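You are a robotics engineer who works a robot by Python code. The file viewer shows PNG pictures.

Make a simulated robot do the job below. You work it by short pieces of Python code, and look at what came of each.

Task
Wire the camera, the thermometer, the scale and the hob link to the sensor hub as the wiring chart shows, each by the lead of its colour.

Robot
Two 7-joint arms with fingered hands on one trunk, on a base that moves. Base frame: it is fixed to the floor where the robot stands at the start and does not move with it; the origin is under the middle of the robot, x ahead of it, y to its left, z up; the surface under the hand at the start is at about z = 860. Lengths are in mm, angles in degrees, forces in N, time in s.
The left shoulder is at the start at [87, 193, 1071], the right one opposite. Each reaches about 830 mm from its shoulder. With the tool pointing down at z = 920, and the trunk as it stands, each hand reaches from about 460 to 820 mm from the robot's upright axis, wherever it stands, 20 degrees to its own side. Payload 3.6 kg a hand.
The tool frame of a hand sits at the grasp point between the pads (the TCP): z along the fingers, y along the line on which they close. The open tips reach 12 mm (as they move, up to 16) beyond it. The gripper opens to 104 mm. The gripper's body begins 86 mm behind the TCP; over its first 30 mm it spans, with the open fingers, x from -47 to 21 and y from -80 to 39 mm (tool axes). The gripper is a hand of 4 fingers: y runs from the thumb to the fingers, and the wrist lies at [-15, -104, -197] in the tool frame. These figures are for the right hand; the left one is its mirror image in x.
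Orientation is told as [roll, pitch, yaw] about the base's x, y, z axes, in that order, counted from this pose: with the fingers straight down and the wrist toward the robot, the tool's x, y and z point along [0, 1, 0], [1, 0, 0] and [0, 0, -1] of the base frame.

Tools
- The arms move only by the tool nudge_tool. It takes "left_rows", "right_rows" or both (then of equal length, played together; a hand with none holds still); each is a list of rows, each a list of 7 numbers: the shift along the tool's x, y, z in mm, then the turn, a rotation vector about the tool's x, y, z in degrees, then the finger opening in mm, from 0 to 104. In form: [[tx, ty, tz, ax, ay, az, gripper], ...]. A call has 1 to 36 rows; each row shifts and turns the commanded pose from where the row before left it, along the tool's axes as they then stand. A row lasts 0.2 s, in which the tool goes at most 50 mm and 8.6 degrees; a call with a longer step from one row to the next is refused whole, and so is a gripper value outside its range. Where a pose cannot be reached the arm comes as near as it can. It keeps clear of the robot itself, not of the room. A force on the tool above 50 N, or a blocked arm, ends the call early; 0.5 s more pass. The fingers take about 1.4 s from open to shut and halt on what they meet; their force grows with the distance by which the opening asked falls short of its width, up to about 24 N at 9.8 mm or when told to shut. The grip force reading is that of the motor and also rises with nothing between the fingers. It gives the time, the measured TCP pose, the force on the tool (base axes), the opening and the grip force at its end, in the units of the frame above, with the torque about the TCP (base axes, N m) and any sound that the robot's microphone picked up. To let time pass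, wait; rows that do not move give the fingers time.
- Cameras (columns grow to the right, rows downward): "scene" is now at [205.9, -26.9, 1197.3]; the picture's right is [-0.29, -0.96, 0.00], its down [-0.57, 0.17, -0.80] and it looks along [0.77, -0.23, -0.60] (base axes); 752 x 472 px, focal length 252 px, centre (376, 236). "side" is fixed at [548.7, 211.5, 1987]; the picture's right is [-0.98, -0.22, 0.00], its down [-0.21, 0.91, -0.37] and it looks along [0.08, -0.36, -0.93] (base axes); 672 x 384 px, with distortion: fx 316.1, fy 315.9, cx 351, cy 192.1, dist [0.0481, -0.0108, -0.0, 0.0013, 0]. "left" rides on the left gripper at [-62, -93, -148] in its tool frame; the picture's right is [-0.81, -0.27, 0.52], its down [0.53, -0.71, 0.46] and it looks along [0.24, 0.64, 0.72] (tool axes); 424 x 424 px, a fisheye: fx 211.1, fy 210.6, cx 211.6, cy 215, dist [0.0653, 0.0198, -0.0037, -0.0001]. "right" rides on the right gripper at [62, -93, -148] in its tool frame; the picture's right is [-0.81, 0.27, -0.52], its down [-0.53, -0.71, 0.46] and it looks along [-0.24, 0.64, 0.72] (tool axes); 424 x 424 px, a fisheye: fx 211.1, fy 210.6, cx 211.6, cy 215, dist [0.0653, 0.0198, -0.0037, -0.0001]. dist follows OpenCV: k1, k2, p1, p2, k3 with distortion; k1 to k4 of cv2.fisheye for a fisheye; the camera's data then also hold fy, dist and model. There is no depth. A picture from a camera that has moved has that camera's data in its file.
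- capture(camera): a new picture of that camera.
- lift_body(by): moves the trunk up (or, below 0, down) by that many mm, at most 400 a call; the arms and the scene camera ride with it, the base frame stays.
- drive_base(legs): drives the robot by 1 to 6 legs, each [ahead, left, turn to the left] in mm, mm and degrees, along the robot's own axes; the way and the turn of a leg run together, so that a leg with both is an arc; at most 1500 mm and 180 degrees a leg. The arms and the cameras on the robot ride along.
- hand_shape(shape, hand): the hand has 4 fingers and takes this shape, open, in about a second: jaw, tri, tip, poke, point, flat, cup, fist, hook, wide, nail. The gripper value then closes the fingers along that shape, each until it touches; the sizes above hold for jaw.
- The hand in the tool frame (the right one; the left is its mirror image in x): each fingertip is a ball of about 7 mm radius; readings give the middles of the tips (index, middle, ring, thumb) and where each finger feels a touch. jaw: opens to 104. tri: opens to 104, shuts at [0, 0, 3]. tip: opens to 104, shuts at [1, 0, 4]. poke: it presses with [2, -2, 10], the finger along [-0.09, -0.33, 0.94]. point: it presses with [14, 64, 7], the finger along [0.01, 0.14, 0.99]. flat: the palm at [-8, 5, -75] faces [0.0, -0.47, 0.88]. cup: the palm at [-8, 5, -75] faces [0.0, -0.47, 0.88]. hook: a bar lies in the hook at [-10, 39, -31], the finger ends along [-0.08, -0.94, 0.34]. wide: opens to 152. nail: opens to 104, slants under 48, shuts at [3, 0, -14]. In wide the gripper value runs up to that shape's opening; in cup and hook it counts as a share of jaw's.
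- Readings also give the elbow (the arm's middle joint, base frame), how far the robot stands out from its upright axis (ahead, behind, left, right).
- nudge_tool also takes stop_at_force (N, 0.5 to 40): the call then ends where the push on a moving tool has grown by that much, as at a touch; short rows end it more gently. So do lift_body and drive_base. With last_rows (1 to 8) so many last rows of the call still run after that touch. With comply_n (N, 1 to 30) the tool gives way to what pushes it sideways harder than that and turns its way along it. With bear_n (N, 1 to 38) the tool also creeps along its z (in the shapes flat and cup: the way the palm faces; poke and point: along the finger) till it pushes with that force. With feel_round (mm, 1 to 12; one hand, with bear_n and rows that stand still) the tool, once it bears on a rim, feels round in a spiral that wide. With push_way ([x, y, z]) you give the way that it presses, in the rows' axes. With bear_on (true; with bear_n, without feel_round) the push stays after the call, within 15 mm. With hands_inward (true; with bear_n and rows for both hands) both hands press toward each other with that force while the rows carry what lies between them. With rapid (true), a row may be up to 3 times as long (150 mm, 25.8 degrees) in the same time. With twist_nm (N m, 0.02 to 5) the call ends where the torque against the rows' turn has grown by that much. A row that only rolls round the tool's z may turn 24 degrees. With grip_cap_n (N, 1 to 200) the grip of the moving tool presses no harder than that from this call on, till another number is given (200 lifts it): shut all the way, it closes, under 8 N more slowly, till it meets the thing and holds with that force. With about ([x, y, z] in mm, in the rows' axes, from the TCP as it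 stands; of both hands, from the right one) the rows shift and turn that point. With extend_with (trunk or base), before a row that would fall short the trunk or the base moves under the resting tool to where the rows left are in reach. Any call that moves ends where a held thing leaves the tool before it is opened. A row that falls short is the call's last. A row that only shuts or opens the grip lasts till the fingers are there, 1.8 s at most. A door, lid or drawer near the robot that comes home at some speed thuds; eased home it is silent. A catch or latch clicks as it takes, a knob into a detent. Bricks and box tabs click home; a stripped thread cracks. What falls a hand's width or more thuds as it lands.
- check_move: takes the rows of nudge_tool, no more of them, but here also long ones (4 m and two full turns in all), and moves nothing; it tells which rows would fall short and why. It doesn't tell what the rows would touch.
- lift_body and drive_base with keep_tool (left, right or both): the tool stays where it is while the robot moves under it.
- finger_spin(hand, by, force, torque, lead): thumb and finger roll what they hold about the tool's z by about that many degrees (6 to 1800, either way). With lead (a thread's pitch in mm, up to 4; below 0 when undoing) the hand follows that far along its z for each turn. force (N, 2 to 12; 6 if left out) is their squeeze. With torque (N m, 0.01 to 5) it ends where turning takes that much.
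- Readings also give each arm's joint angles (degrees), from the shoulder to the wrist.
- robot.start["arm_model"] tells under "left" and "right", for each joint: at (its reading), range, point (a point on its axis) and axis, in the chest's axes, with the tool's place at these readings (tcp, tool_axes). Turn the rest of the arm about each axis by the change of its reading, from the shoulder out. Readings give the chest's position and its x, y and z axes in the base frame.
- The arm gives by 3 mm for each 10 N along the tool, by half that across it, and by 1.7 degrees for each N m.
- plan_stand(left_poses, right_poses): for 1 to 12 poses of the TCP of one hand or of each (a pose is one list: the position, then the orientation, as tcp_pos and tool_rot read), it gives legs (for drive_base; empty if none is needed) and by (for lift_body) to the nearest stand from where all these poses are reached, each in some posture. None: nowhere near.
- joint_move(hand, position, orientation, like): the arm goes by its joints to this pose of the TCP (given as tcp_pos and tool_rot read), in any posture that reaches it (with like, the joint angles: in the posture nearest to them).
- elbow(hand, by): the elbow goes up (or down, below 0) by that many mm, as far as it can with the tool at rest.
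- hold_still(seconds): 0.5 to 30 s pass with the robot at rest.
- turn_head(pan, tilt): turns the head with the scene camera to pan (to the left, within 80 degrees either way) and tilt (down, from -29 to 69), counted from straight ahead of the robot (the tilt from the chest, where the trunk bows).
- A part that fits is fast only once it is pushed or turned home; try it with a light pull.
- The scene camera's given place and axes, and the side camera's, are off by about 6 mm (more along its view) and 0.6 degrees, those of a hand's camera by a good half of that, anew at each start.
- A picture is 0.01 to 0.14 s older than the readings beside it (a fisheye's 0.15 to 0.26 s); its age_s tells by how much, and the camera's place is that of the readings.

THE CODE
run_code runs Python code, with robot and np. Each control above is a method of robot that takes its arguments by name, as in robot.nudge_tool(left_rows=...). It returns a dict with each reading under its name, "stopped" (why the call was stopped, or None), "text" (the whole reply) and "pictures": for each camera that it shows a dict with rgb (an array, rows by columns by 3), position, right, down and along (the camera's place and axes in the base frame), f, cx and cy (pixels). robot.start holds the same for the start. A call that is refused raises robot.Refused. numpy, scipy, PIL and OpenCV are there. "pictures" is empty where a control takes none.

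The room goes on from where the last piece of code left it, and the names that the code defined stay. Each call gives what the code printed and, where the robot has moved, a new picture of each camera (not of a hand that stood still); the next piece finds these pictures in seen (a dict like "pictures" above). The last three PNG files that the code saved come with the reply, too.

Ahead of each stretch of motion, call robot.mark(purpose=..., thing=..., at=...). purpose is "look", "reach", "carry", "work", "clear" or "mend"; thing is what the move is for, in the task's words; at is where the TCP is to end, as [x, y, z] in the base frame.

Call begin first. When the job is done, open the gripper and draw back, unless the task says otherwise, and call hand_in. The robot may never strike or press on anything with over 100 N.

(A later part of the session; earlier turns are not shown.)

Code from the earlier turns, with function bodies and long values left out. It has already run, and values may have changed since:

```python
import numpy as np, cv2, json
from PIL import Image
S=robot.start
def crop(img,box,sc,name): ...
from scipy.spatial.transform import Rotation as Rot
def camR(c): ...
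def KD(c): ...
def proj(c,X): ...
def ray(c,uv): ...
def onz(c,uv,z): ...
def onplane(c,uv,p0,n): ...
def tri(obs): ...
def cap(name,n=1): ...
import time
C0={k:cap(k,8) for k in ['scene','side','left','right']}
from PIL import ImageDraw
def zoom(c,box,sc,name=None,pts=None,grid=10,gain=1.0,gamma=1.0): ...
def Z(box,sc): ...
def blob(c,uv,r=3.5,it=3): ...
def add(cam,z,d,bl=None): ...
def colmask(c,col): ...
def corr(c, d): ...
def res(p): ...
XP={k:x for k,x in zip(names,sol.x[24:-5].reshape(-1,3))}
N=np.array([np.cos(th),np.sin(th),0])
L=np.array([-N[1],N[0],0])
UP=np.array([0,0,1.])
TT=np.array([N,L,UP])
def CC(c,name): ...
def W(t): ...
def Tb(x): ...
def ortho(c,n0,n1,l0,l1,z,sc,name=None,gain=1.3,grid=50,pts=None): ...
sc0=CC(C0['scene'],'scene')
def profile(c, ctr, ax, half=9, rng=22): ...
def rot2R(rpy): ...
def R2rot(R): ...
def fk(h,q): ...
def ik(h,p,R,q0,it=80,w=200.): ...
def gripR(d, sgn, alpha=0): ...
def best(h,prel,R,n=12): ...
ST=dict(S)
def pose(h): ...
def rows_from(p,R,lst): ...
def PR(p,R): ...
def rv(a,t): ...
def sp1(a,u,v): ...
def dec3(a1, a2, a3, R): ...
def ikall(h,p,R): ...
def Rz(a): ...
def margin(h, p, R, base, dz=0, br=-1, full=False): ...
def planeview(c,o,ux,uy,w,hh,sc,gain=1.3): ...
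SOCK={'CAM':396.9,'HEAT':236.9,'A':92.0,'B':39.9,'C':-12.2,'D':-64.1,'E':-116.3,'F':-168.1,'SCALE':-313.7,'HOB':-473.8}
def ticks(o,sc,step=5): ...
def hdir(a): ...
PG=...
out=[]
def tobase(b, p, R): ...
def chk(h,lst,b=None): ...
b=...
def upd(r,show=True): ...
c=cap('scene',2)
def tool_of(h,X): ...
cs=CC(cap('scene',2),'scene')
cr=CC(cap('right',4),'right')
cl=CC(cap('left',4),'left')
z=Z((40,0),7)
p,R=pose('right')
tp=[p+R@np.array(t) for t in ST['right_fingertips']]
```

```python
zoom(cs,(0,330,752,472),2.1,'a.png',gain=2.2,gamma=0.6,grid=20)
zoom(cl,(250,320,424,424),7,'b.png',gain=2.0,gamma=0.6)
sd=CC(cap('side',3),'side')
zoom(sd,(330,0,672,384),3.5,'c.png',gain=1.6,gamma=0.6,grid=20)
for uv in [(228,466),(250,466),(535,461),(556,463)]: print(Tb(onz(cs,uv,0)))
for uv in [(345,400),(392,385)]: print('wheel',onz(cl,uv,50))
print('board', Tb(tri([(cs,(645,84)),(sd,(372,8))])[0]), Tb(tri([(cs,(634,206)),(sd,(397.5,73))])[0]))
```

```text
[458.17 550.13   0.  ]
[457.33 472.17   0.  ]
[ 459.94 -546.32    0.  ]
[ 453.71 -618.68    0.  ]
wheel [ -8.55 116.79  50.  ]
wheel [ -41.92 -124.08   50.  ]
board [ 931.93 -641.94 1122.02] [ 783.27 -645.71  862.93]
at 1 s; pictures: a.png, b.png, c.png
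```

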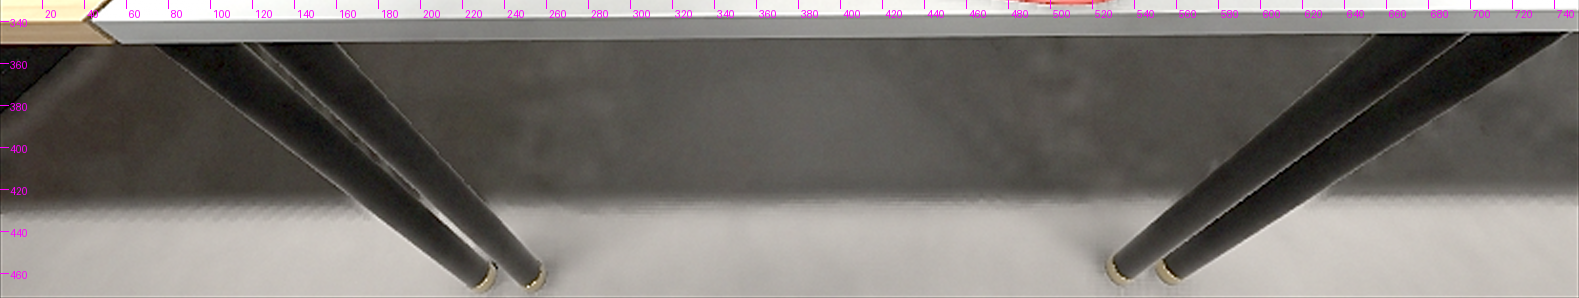

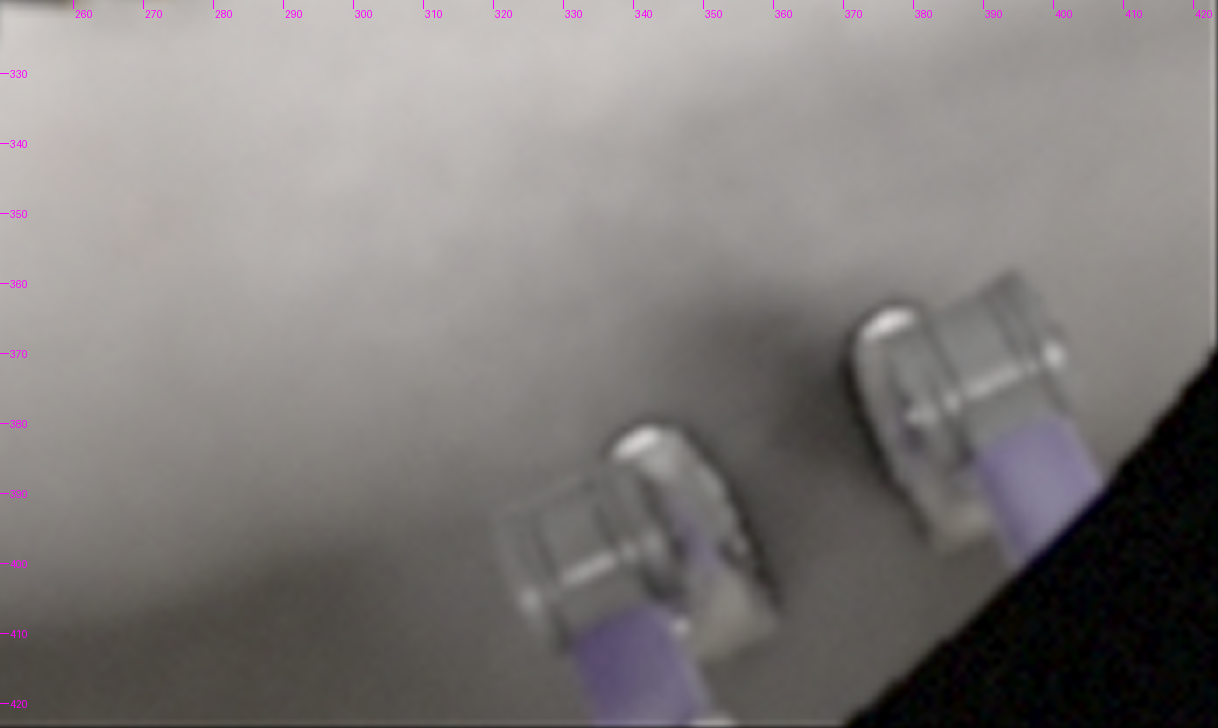

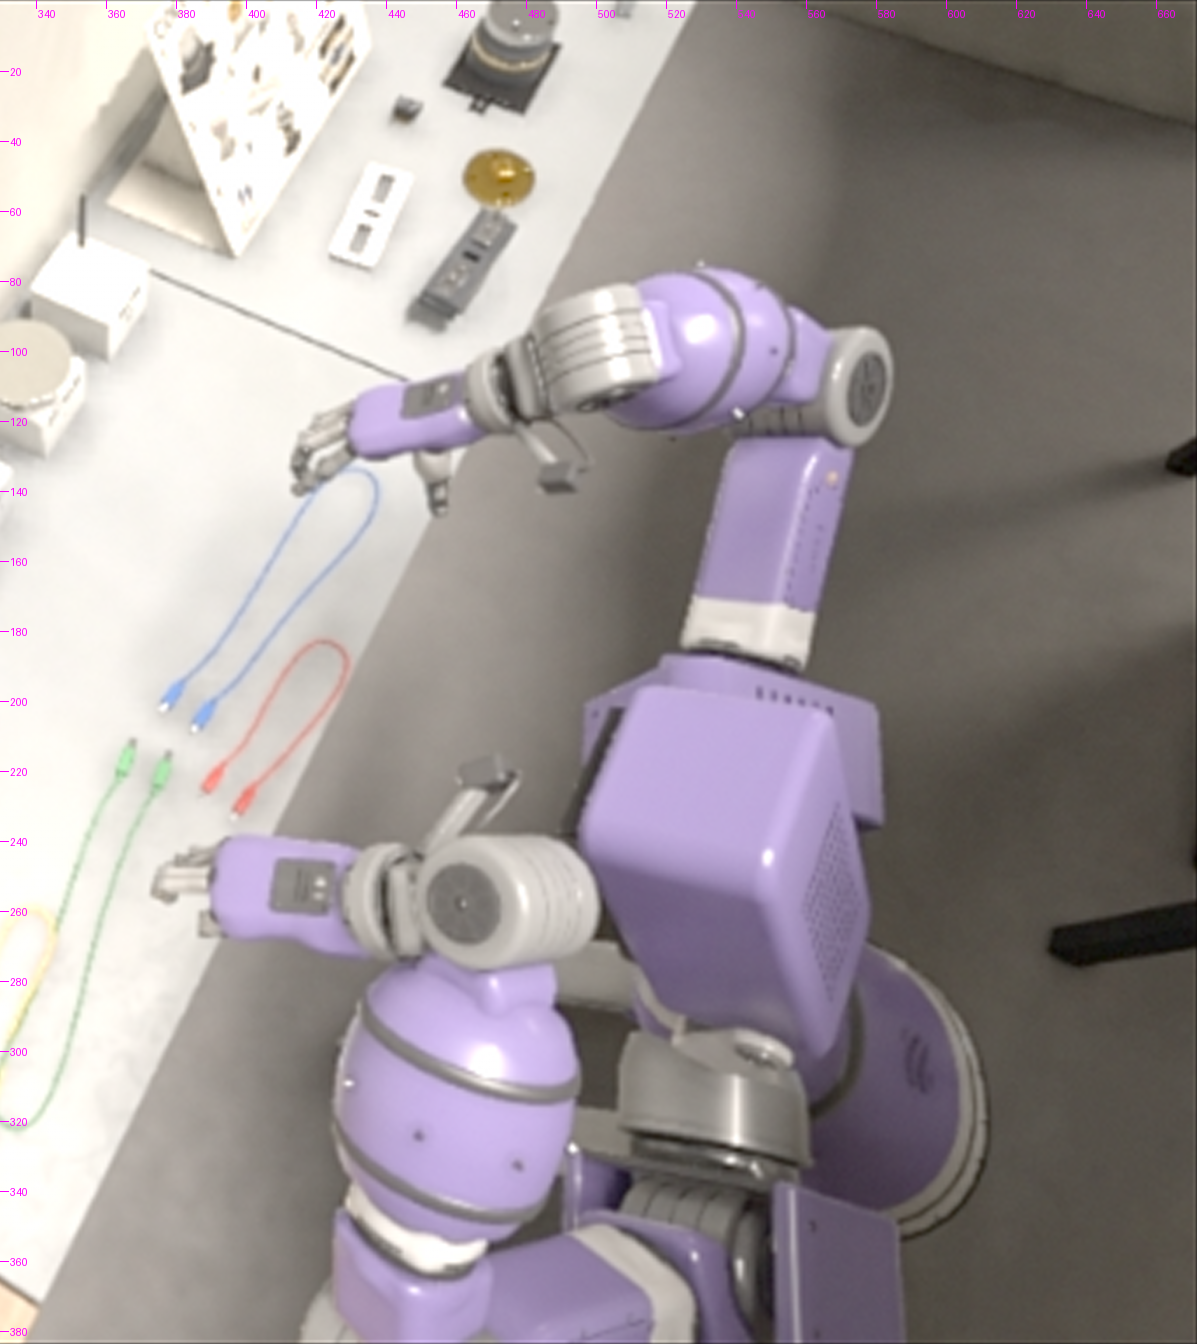

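```python
seq=[(PG[0][0]+UP*80,PG[0][1]),PG[0],(PG[0][0]+UP*40,PG[0][1]),(W([720,-64,905]),gripR(N,-1)),PG[2],(PG[2][0]+N*6,PG[2][1]),(PG[2][0]+UP*50-N*60,PG[2][1]),(PG[1][0]+UP*60,PG[1][1]),PG[1]]
t=time.time()
for b in [(n,l,hh) for hh in [15,0,-12] for n in [170,210] for l in [-330,-380,-430]]:
    s=chk('left',seq,b); print(b,[margin('left',p,R,b,0) for p,R in PG],s[:150])
print(time.time()-t)
```

```text
(170, -330, 15) [16, 8, -99, -98] left hand would fall short: row 5, 6 (row 5: the arm is stretched; short by 16.0 mm and 0.0 degrees; another posture of the arm reaches the last pose;
(170, -380, 15) [22, 14, -99, 17] left hand would fall short: row 5, 6 (row 5: the arm is stretched; short by 13.0 mm and 0.0 degrees; another posture of the arm reaches the last pose;
(170, -430, 15) [30, 22, -99, 23] left hand would fall short: row 5, 6 (row 5: the arm is stretched; short by 16.0 mm and 0.0 degrees; another posture of the arm reaches the last pose;
(210, -330, 15) [9, 1, -98, 21] every row is in reach
(210, -380, 15) [15, 8, 12, 22] every row is in reach
(210, -430, 15) [23, 16, 24, 23] every row is in reach
(170, -330, 0) [8, 1, 19, 18] every row is in reach
(170, -380, 0) [15, 8, 21, 19] every row is in reach
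(170, -430, 0) [23, 17, 23, 20] every row is in reach
(210, -330, 0) [1, -99, 18, 17] left hand would fall short: row 8, 9 (row 8: joint 4 at its end (1 is at the shoulder); short by 62.0 mm and 22.0 degrees; the last pose is in reach w
(210, -380, 0) [9, 3, 19, 17] every row is in reach
(210, -430, 0) [18, 12, 20, 18] every row is in reach
(170, -330, -12) [5, -99, 17, 15] left hand would fall short: row 9 (row 9: joint 4 at its end (1 is at the shoulder); short by 40.0 mm and 0.0 degrees; the last pose is in reach with 
(170, -380, -12) [13, 7, 19, 16] every row is in reach
(170, -430, -12) [22, 16, 21, 20] every row is in reach
(210, -330, -12) [0, -99, 15, 15] left hand would fall short: row 1, 4, 8, 9 (row 1: joint 4 at its end (1 is at the shoulder); short by 133.0 mm and 4.0 degrees; the last pose is in r
(210, -380, -12) [8, 3, 16, 19] every row is in reach
(210, -430, -12) [18, 13, 20, 22] every row is in reach
6.040077209472656
at 1 s; pictures: scene, side
```

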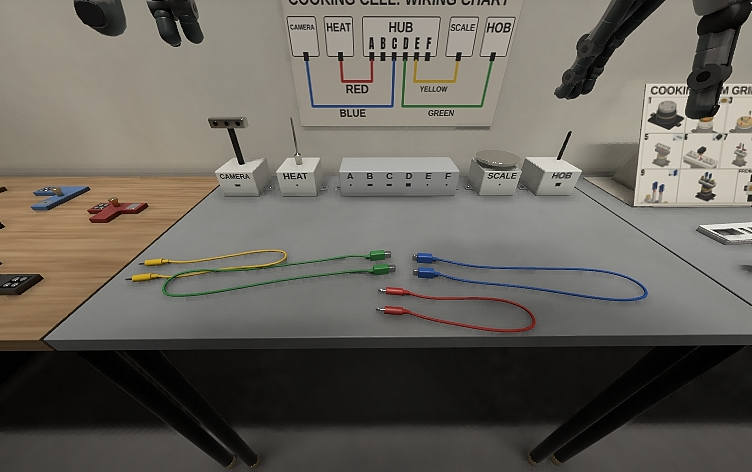

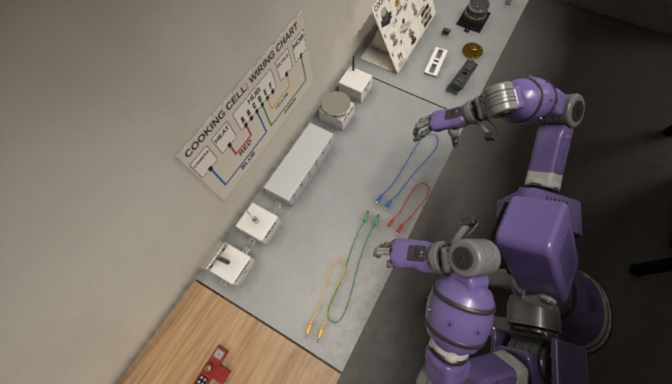

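```python
HN=np.degrees(np.arctan2(N[1],N[0]))
def base_now():
    x,y,hh=ST['robot x, y, heading']; t=Tb([x,y,0]); return (t[0],t[1],hh-HN)
def leg_to(b):
    x,y,hh=ST['robot x, y, heading']; d=Rz(hh).T@(W([b[0],b[1],0])-np.array([x,y,0])); a=b[2]+HN-hh; t=np.radians(a)
    if abs(t)>1e-4:
        V=np.array([[np.sin(t),-(1-np.cos(t))],[1-np.cos(t),np.sin(t)]])/t; d=np.linalg.solve(V,d[:2])
    return [float(d[0]),float(d[1]),float(a)]
def brief(h=None):
    print('t',ST['time'],'stopped:',ST['stopped'],'base',np.round(base_now(),1),'chest',ST['chest position'])
    for hh in ([h] if h else ['left','right']):
        p,R=pose(hh); print(hh,'tcp(T)',Tb(p),'rot',ST[hh+'_tool_rot'],'F(T)',Tb(ST[hh+'_wrist_force']),'M',Tb(ST[hh+'_wrist_torque']),'w',ST[hh+'_width'],'gf',ST[hh+'_grip_force'])
        print('  tips',ST[hh+'_fingertips'],'q',ST[hh+'_joint angles'],'elbow(T)',Tb(ST[hh+'_elbow']))
KNOWN=('time','left_','right_','trunk travel','robot x','stands out','chest ','head pan')
def extra(r):
    for ln in r['text'].split('\n'):
        if not ln.startswith(KNOWN) or 'touch' in ln or 'mean' in ln: print('  >',ln)
lg=leg_to((185,-420,0)); print(lg)
r=upd(robot.drive_base(legs=[lg]),False); extra(r); brief()
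r=upd(robot.turn_head(pan=42,tilt=36),False); extra(r)
```

```text
[124.16491728766135, -444.21861012390434, -16.51532085050824]
t 5.6 stopped: None base [ 181.6 -420.7   -0.1] chest [125.2, -475.4, 1081.0]
left tcp(T) [ 641.68 -382.97 1203.4 ] rot [0.1, 0.0, -16.6] F(T) [-0.01  0.73  0.4 ] M [ 0.03 -0.01 -0.01] w 102.2 gf 0.0
  tips [[-7.6, 57.7, 3.3], [9.1, 58.9, 4.3], [25.0, -7.5, -55.4], [-0.3, -60.4, 1.2]] q [155.1, 23.1, -62.8, 95.9, 86.5, -115.2, 70.7] elbow(T) [ 516.79 -129.95 1235.3 ]
right tcp(T) [ 593.43 -760.6  1154.  ] rot [-0.1, 0.0, -16.7] F(T) [-1.  -0.5 -0.3] M [0.01 0.02 0.01] w 103.8 gf 0.1
  tips [[5.4, 57.6, 3.6], [-11.4, 59.1, 4.8], [-28.1, 58.5, 0.0], [0.6, -59.6, 2.1]] q [45.1, 112.9, 29.6, 110.3, 109.7, -84.4, 30.2] elbow(T) [ 268.79 -893.25 1204.9 ]
at 7 s; pictures: scene, right, left, side
```

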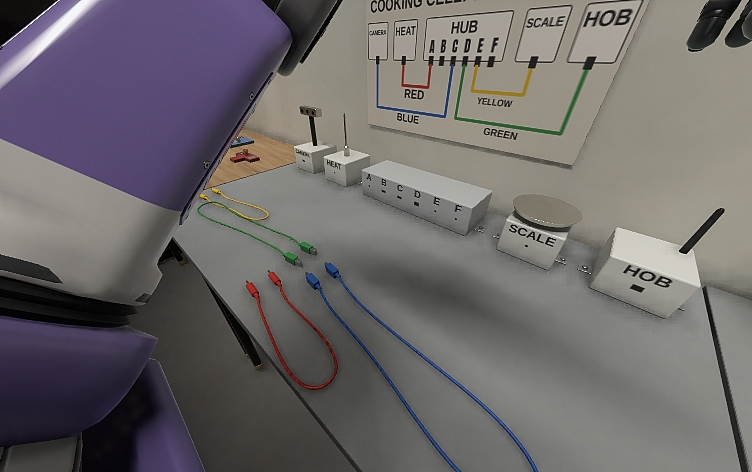

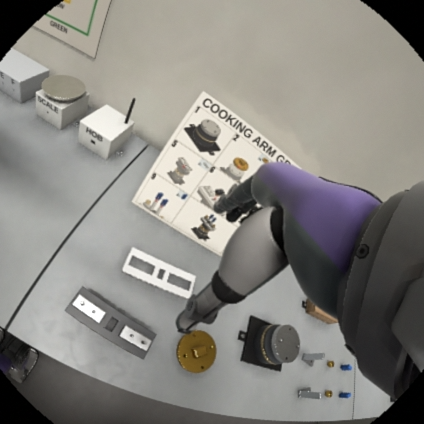

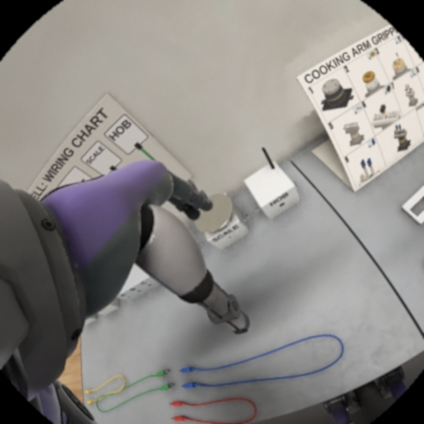

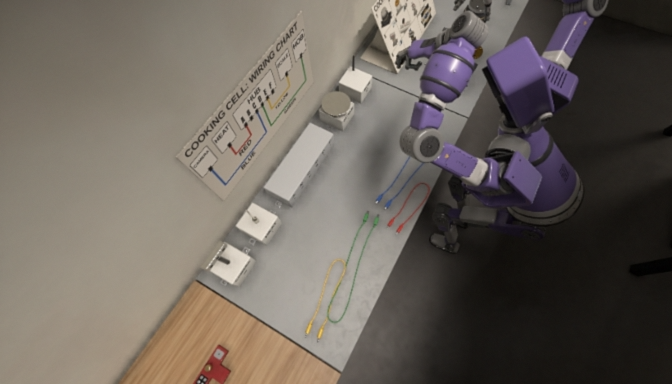

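```python
s1=cap('scene',8); cs=CC(s1,'scene')
zoom(cs,(275,232,350,297),18,'a.png',gain=1.6,pts=proj(cs,[XP[k] for k in ['G1','G2','B1','B2']]))
SP={k:W([851.5,v,893.9]) for k,v in SOCK.items()}
zoom(cs,(290,140,490,240),8,'b.png',gain=1.4,pts=proj(cs,list(SP.values())))
zoom(cs,(490,190,710,325),7,'c.png',gain=1.4,pts=proj(cs,list(SP.values())))
```

```text
at 7 s; pictures: a.png, b.png, c.png
```

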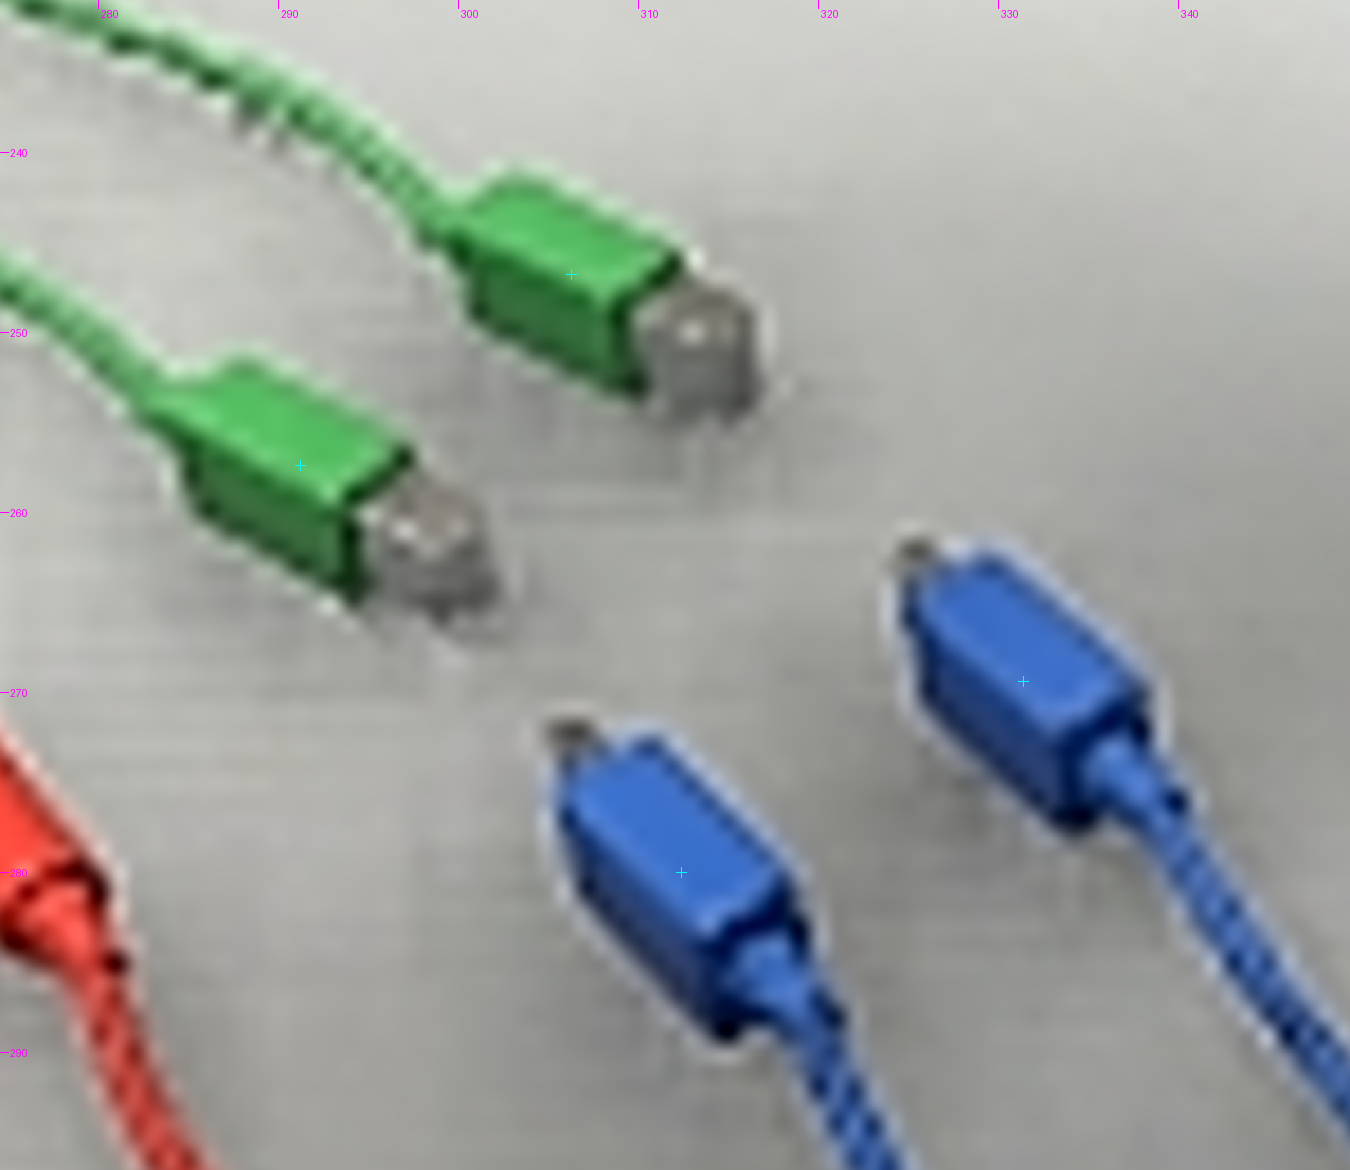

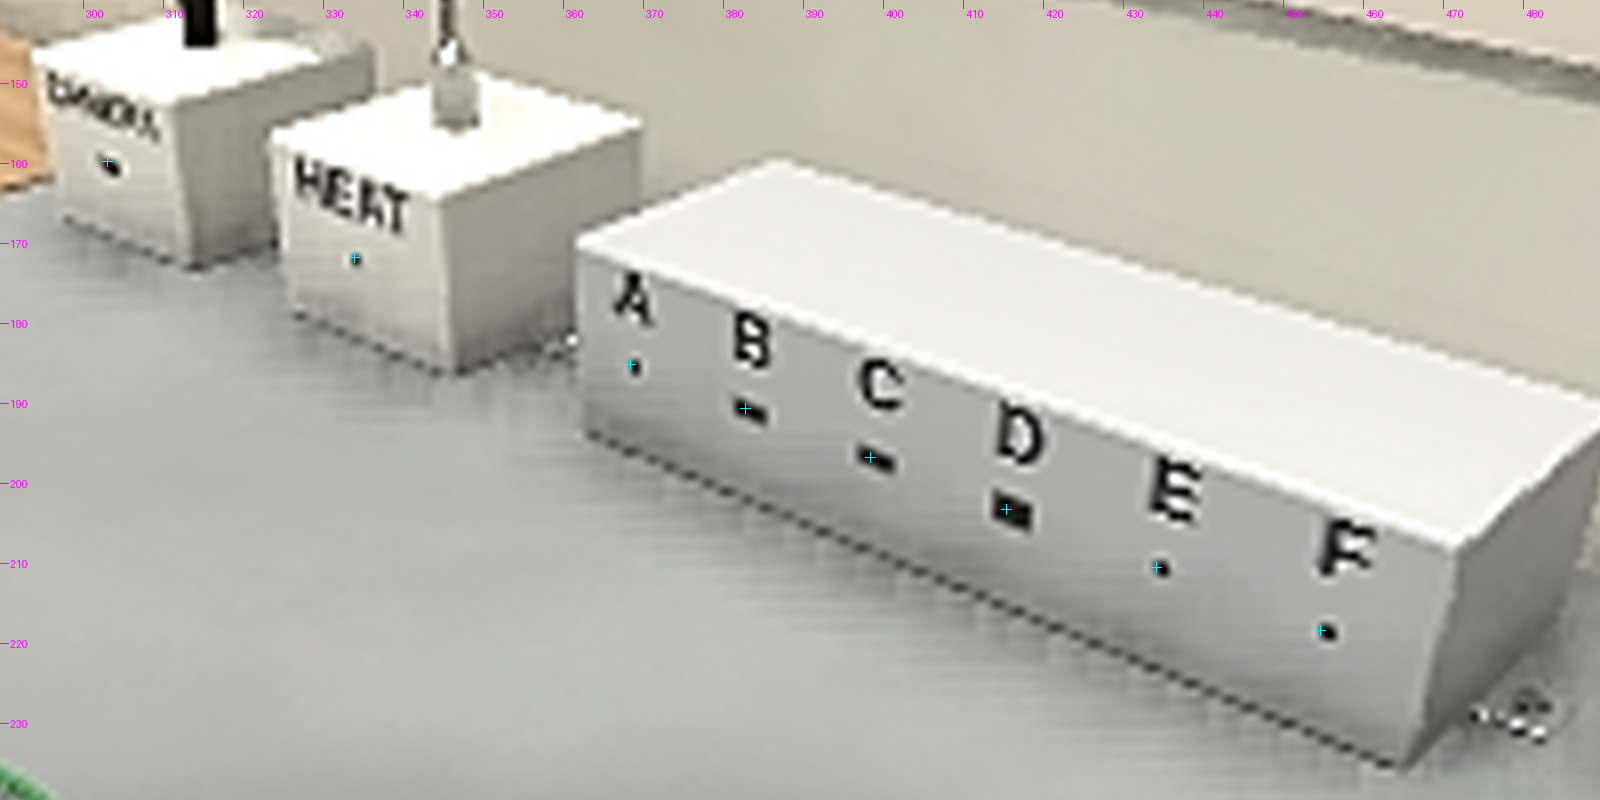

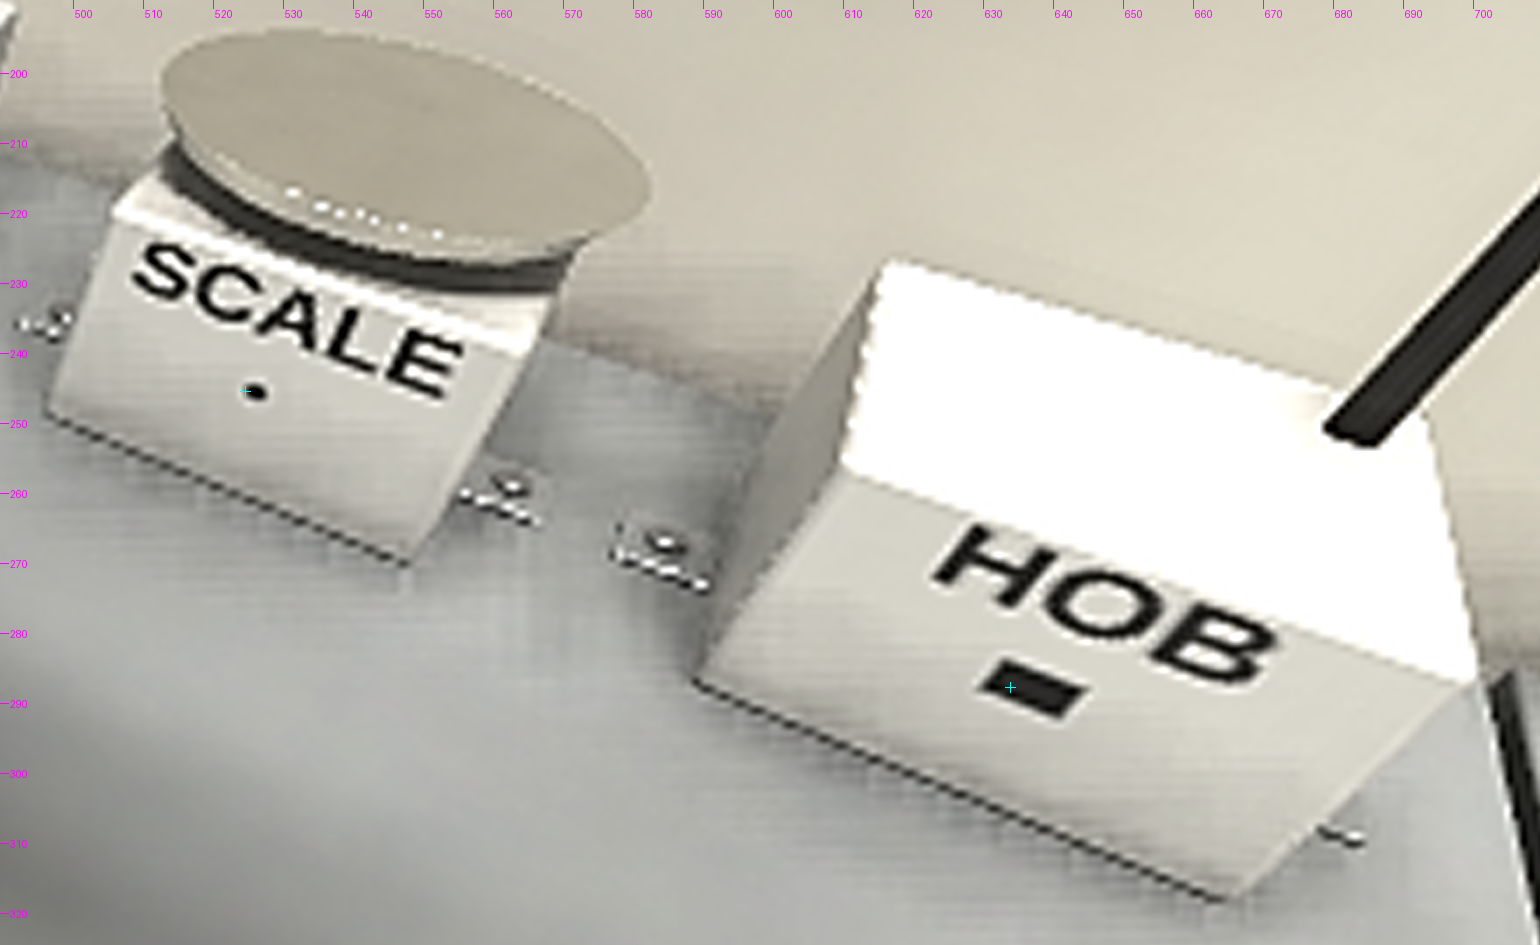

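```python
from scipy.spatial.transform import Slerp
from scipy.ndimage import gaussian_filter1d
def path(h,wps,v=42,w=7.0,blend=18,g0=None,start=None,ease=True):
    # wps: list of (p,R,g); corners are rounded, speed eased at both ends
    p,R=start if start is not None else pose(h)
    g=GC[h] if g0 is None else g0
    Ps=[p]+[np.array(a[0],float) for a in wps]; Rs=[R]+[a[1] for a in wps]; Gs=[g]+[a[2] for a in wps]
    seg=[max(np.linalg.norm(Ps[i+1]-Ps[i])/v,np.degrees(Rot.from_matrix(Rs[i].T@Rs[i+1]).magnitude())/w,1e-3) for i in range(len(wps))]
    s=np.r_[0,np.cumsum(seg)]; T=s[-1]; ss=np.linspace(0,T,800)
    PP=np.array([np.interp(ss,s,[a[i] for a in Ps]) for i in range(3)]).T
    if len(wps)>1 and blend>0:
        sg=blend/v/T*800; pad=int(4*sg)+1; pad=min(pad,799)
        E=np.vstack([2*PP[0]-PP[pad:0:-1],PP,2*PP[-1]-PP[-2:-pad-2:-1]]); PP=gaussian_filter1d(E,sg,axis=0,mode='nearest')[pad:pad+800]; PP[0]=Ps[0]; PP[-1]=Ps[-1]
    n=max(1,int(np.ceil(T+(1.5 if ease and T>0.6 else 0))))
    wt=np.ones(n)
    if ease and n>=4: wt[0]=wt[-1]=0.4; wt[1]=wt[-2]=0.85
    u=np.cumsum(wt)/wt.sum()*T; u[-1]=T; sl=Slerp(s,Rot.from_matrix(np.array(Rs)))
    lst=[(np.array([np.interp(x,ss,PP[:,i]) for i in range(3)]),sl(min(x,T)).as_matrix(),float(np.interp(x,s,Gs))) for x in u]
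    return rows_from(p,R,lst)
GC={'left':104.,'right':104.}
def go(h,wps,check=True,show=True,**kw):
    pk={k:kw.pop(k) for k in ['v','w','blend','g0','start','ease'] if k in kw}
    rows=path(h,wps,**pk)
    if check:
        t=robot.check_move(**{h+'_rows':rows})['text']
        if 'every row is in reach' not in t: print('NOT MOVED',t); return None
    r=upd(robot.nudge_tool(**{h+'_rows':rows},**kw),False); GC[h]=wps[-1][2]
    if show: extra(r); brief(h)
    return r
robot.mark(purpose='reach',thing='green lead, first plug',at=[float(x) for x in W([604,22,871])])
Rg=gripR(hdir(-85),-1)
r=go('left',[(W([612,10,1000]),Rg,50),(W([612,22,935]),Rg,40)])
```

```text
> left joints allow a turn about the tool's z of: [120.0, -70.0]
t 10.5 stopped: None base [ 181.6 -420.8   -0.1] chest [125.9, -474.4, 1076.4]
left tcp(T) [611.34  20.81 934.1 ] rot [-0.2, 0.0, -11.5] F(T) [ 0.02 -0.41 -0.1 ] M [ 0.    0.   -0.02] w 39.1 gf 0.0
  tips [[-7.5, 25.1, 3.8], [8.7, 24.6, 2.8], [25.0, -7.3, -56.4], [0.1, -26.0, 2.6]] q [120.2, 103.7, -73.5, 119.6, 82.9, -65.8, 23.8] elbow(T) [ 227.9    84.55 1076.  ]
at 10 s; pictures: scene, left, side
```

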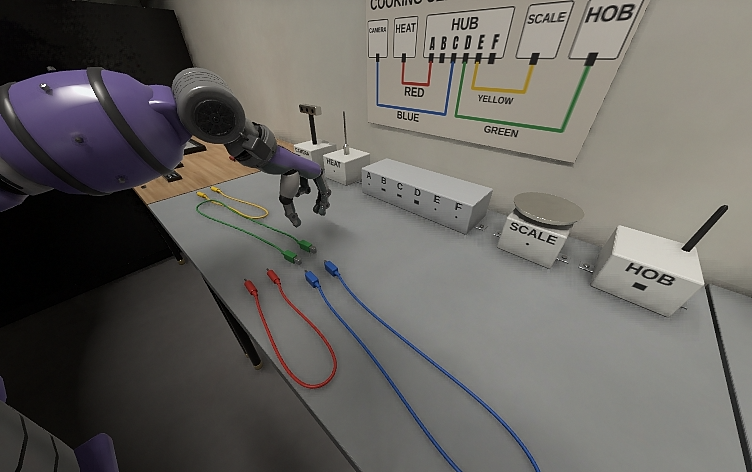

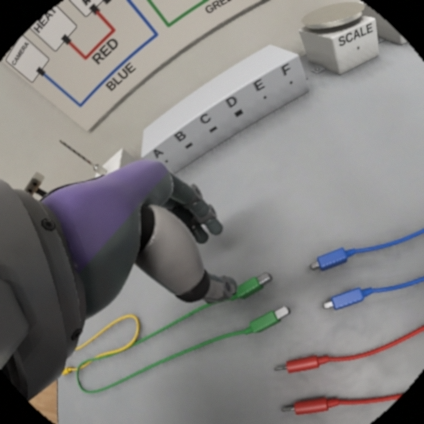

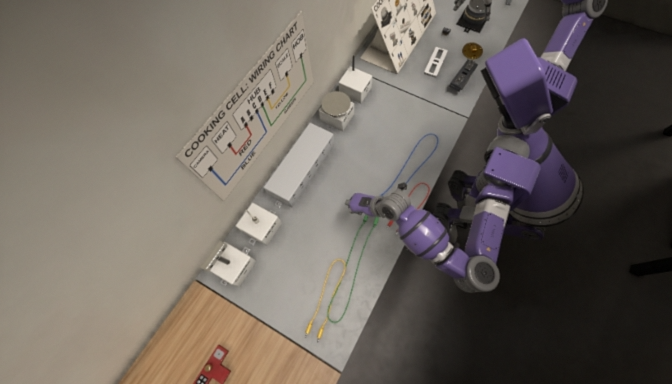

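```python
l2=cap('left',10); s2=cap('scene',6); cl=CC(l2,'left'); cs=CC(s2,'scene')
zoom(cl,(215,255,305,345),13,'a.png',gain=1.4,pts=proj(cl,[XP[k] for k in ['G1','G2']]))
zoom(cl,(295,235,385,325),13,'b.png',gain=1.4,pts=proj(cl,[XP[k] for k in ['B1','B2']]))
zoom(cl,(130,10,390,190),6,'c.png',gain=1.3,pts=proj(cl,list(SP.values())))
```

```text
at 10 s; pictures: a.png, b.png, c.png
```

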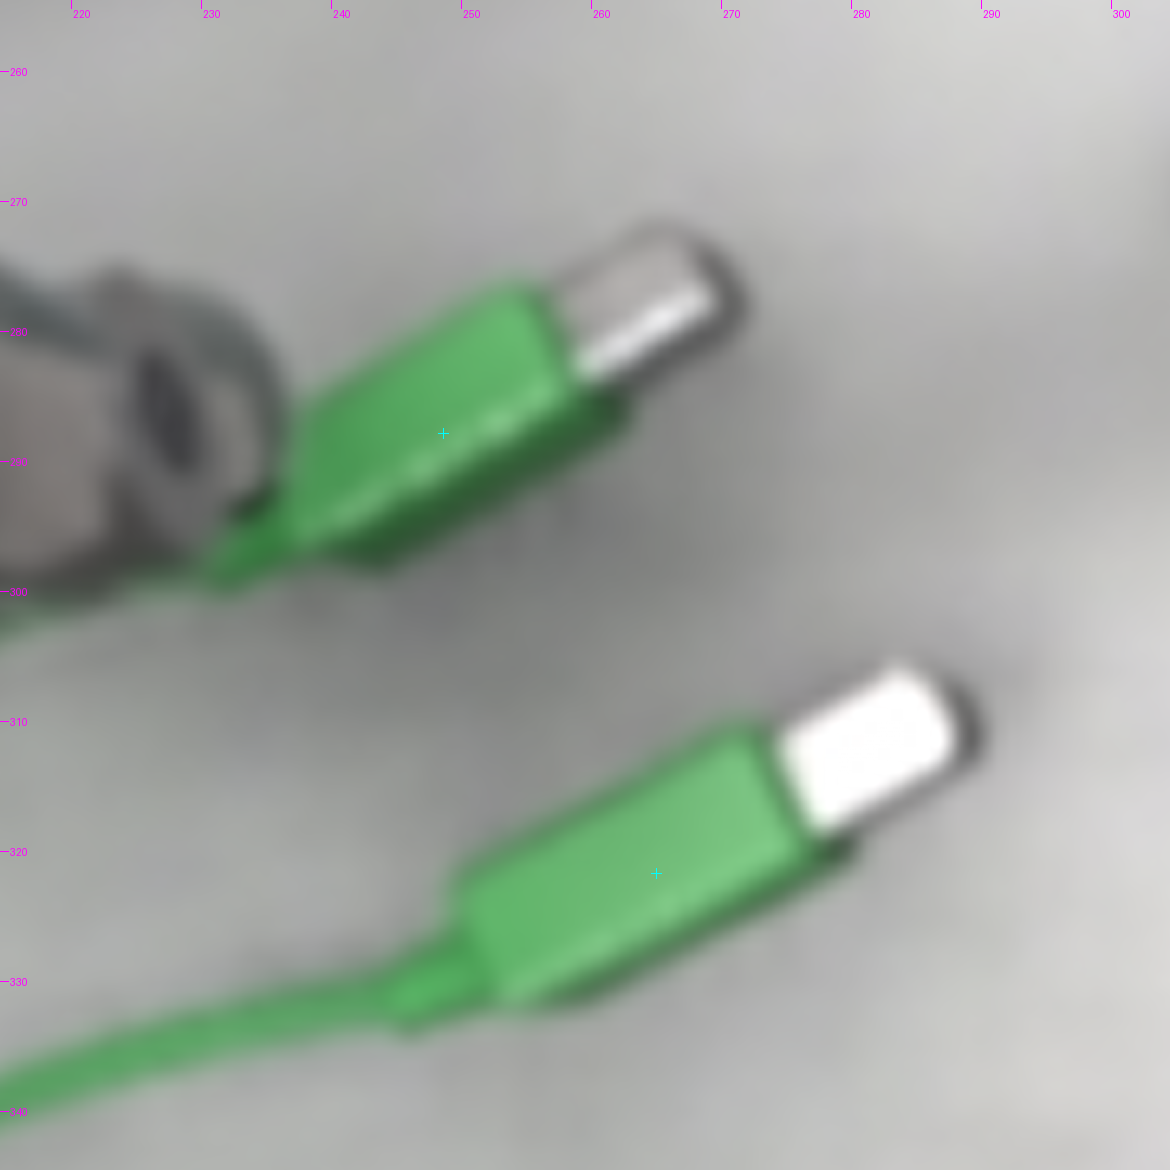

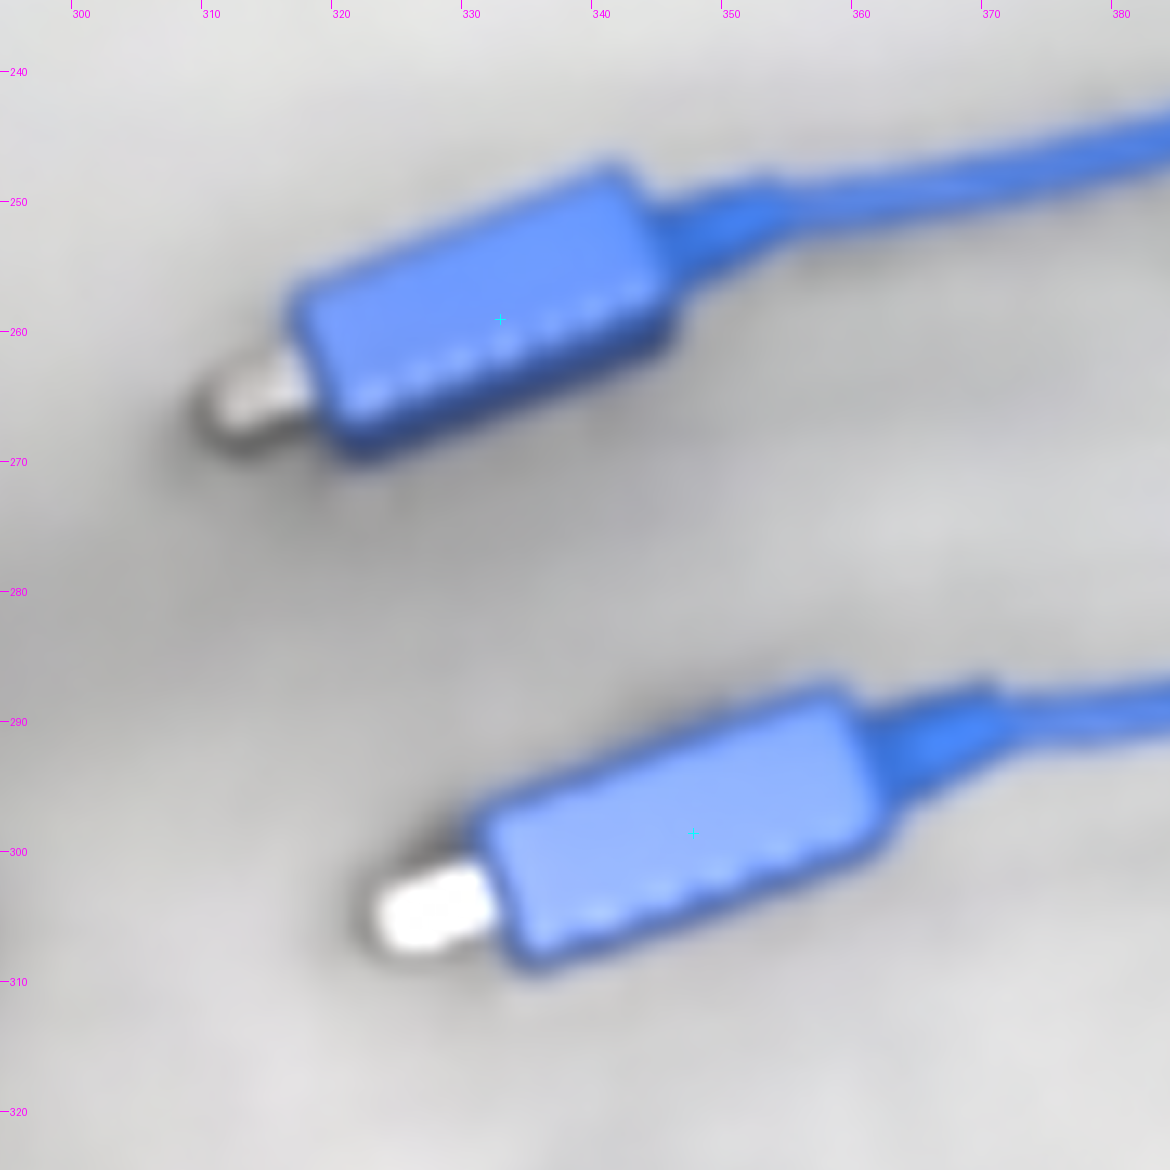

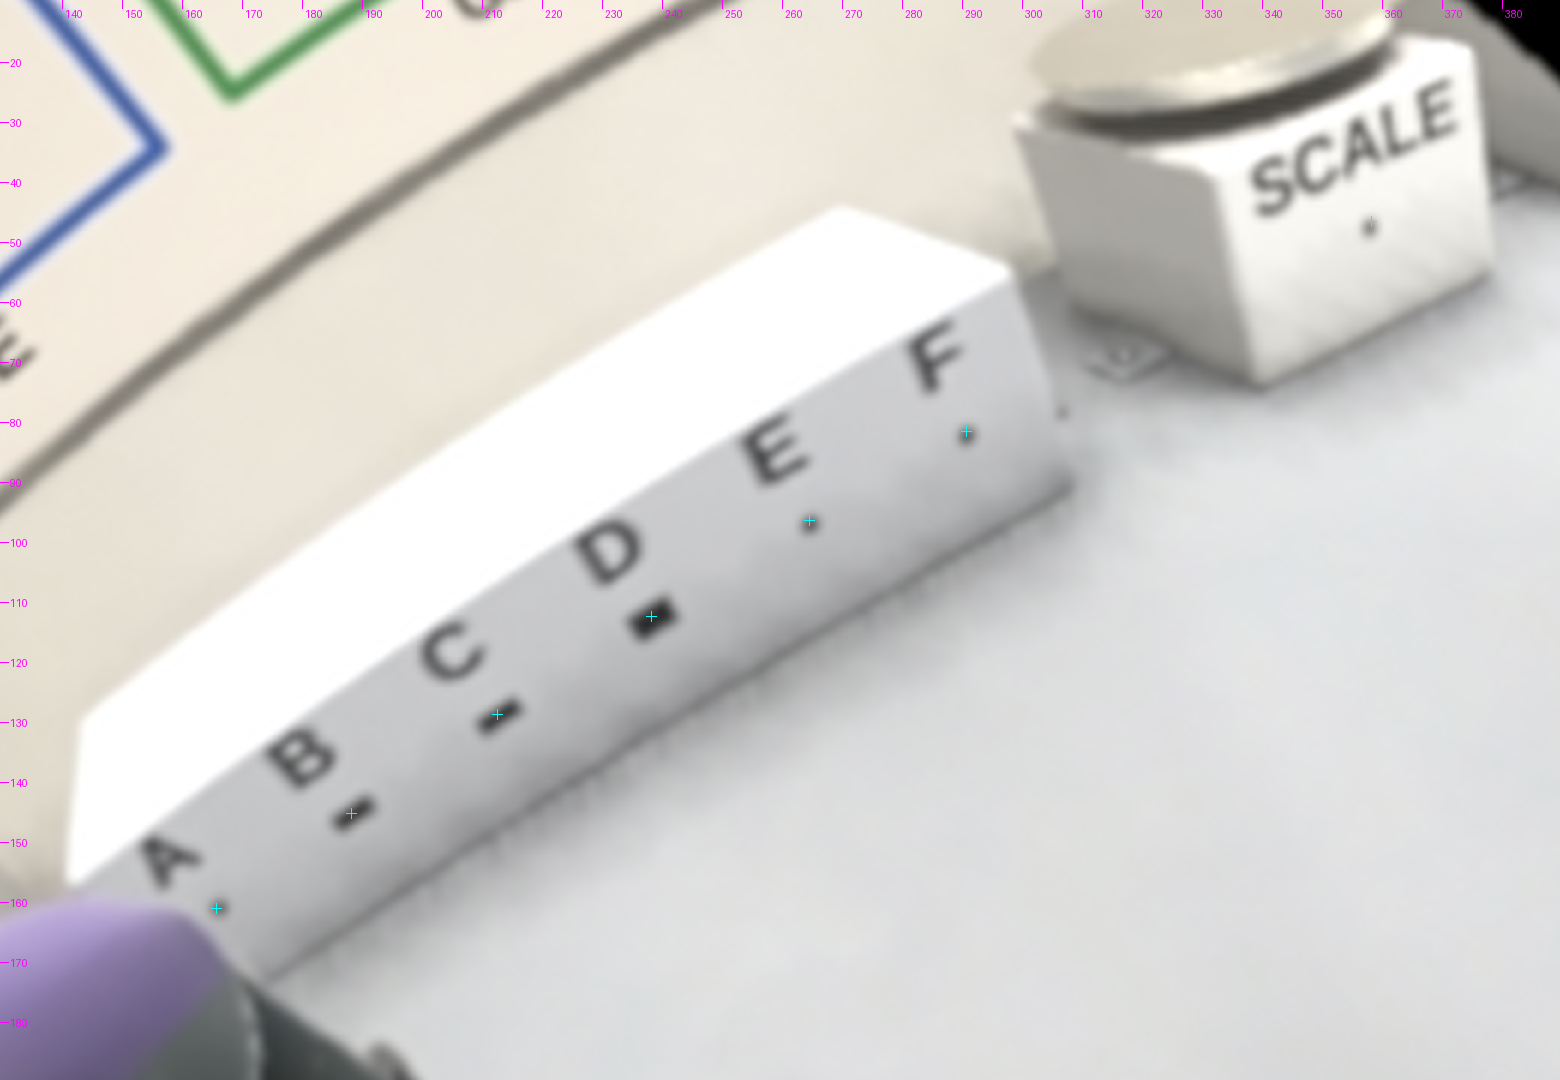

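```python
def cam_in_tool(h,c):
    p,R=pose(h); return R.T@(c['position']-p), (R.T@camR(c).T).T
print(cam_in_tool('left',l2))
print(cam_in_tool('right',cap('right')))
p0_=np.array(S['left_tcp_pos']);R0_=rot2R(S['left_tool_rot']); print(R0_.T@(C0['left']['position']-p0_),(R0_.T@camR(C0['left']).T).T)
def fkpose(h):
    pp,RR,_,_=fk(h,ST[h+'_joint angles']); CH=np.array(ST['chest axes']).T; return CH@pp+ST['chest position'],CH@RR
for h in ['left','right']: print(h,fkpose(h)[0]-pose(h)[0])
def render(c,polys,box,ss=4):
    x0,y0,x1,y1=box; m=np.zeros(((y1-y0)*ss,(x1-x0)*ss),np.uint8)
    for V in polys:
        uv=(proj(c,V)-[x0-0.5,y0-0.5])*ss-0.5
        hull=cv2.convexHull((uv*16).astype(np.int32)); cv2.fillConvexPoly(m,hull,255,cv2.LINE_AA,4)
    return m
def boxV(o,Rp,x0,x1,w,hh):
    return np.array([o+Rp@np.array([x,y*w/2,z*hh/2]) for x in (x0,x1) for y in(-1,1) for z in(-1,1)])
EDG=[(0,1),(0,2),(1,3),(2,3),(4,5),(4,6),(5,7),(6,7),(0,4),(1,5),(2,6),(3,7)]
DIM={'G':dict(bl=27,bw=16.5,bh=12.5,nl=12.5,nw=12,nh=8),'B':dict(bl=27,bw=16.5,bh=12,nl=9,nw=12.5,nh=4.5),'J':dict(bl=28,bw=12,bh=12,nl=14.5,nw=3.5,nh=3.5)}
def plugR(yaw,roll=0,pitch=0):
    return TT.T@Rot.from_euler('ZYX',[yaw,-pitch,roll],degrees=True).as_matrix()
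def wire(kind,o,Rp):
    d=DIM[kind]; segs=[]
    if kind=='J':
        a=np.radians(np.arange(0,361,30))
        for x,r_ in [(-d['bl']/2,d['bw']/2),(d['bl']/2,d['bw']/2),(d['bl']/2,d['nw']/2),(d['bl']/2+d['nl']-1,d['nw']/2)]:
            V=o+np.c_[np.full(len(a),x),r_*np.cos(a),r_*np.sin(a)]@Rp.T; segs+=[(V[i],V[i+1]) for i in range(len(a)-1)]
        segs.append((o-Rp[:,0]*d['bl']/2,o+Rp[:,0]*(d['bl']/2+d['nl'])))
    else:
        for V in [boxV(o,Rp,-d['bl']/2,d['bl']/2,d['bw'],d['bh']),boxV(o,Rp,d['bl']/2,d['bl']/2+d['nl'],d['nw'],d['nh'])]:
            segs+=[(V[i],V[j]) for i,j in EDG]
    return segs
def look(c,X,rad=30,size=520,segs=None,pts=None,gain=1.4,gamma=1.0):
    u=proj(c,X)[0]; k=np.linalg.norm(proj(c,X+camR(c)[0]*1.0)[0]-u); r_=max(6,int(rad*k)); box=(int(u[0])-r_,int(u[1])-r_,int(u[0])+r_,int(u[1])+r_); sc=size/(2*r_)
    im=zoom(c,box,sc,gain=gain,gamma=gamma,pts=None if pts is None else proj(c,pts)).resize((size,size)); d=ImageDraw.Draw(im)
    for a,b in (segs or []):
        q=(proj(c,[a,b])-[box[0]-0.5,box[1]-0.5])*sc-0.5; d.line([tuple(q[0]),tuple(q[1])],fill=(255,0,0))
    print('look box',box,'sc',round(sc,3)) if VERB else None
    return im
VERB=False
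def sheet(ims,ncol,name):
    w_,h_=ims[0].size; o=Image.new('RGB',(w_*ncol,h_*((len(ims)+ncol-1)//ncol)))
    for i,im in enumerate(ims): o.paste(im,((i%ncol)*w_,(i//ncol)*h_))
    o.save(name)
views=[CC(l2,'left'),CC(s1,'scene'),sc0]
sheet([look(c,XP[k]+plugR(y)[:,0]*5,segs=wire(k[0],XP[k],plugR(y,90))) for k,y in [('G1',-85),('G2',-85)] for c in views],3,'a.png')
sheet([look(c,XP[k]+plugR(y)[:,0]*5,segs=wire(k[0],XP[k],plugR(y,90))) for k,y in [('B1',85),('B2',85)] for c in views],3,'b.png')
```

```text
(array([ -61.99,  -91.99, -147.68]), array([[-0.81, -0.27,  0.52],
       [ 0.53, -0.71,  0.46],
       [ 0.25,  0.64,  0.72]]))
(array([  60.81,  -92.24, -147.31]), array([[-0.81,  0.27, -0.52],
       [-0.53, -0.71,  0.46],
       [-0.24,  0.64,  0.72]]))
[ -62.66  -89.83 -149.16] [[-0.81 -0.27  0.52]
 [ 0.53 -0.72  0.46]
 [ 0.25  0.64  0.73]]
left [ 1.14  0.73 -0.08]
right [ 0.4   0.49 -0.01]
at 10 s; pictures: a.png, b.png
```

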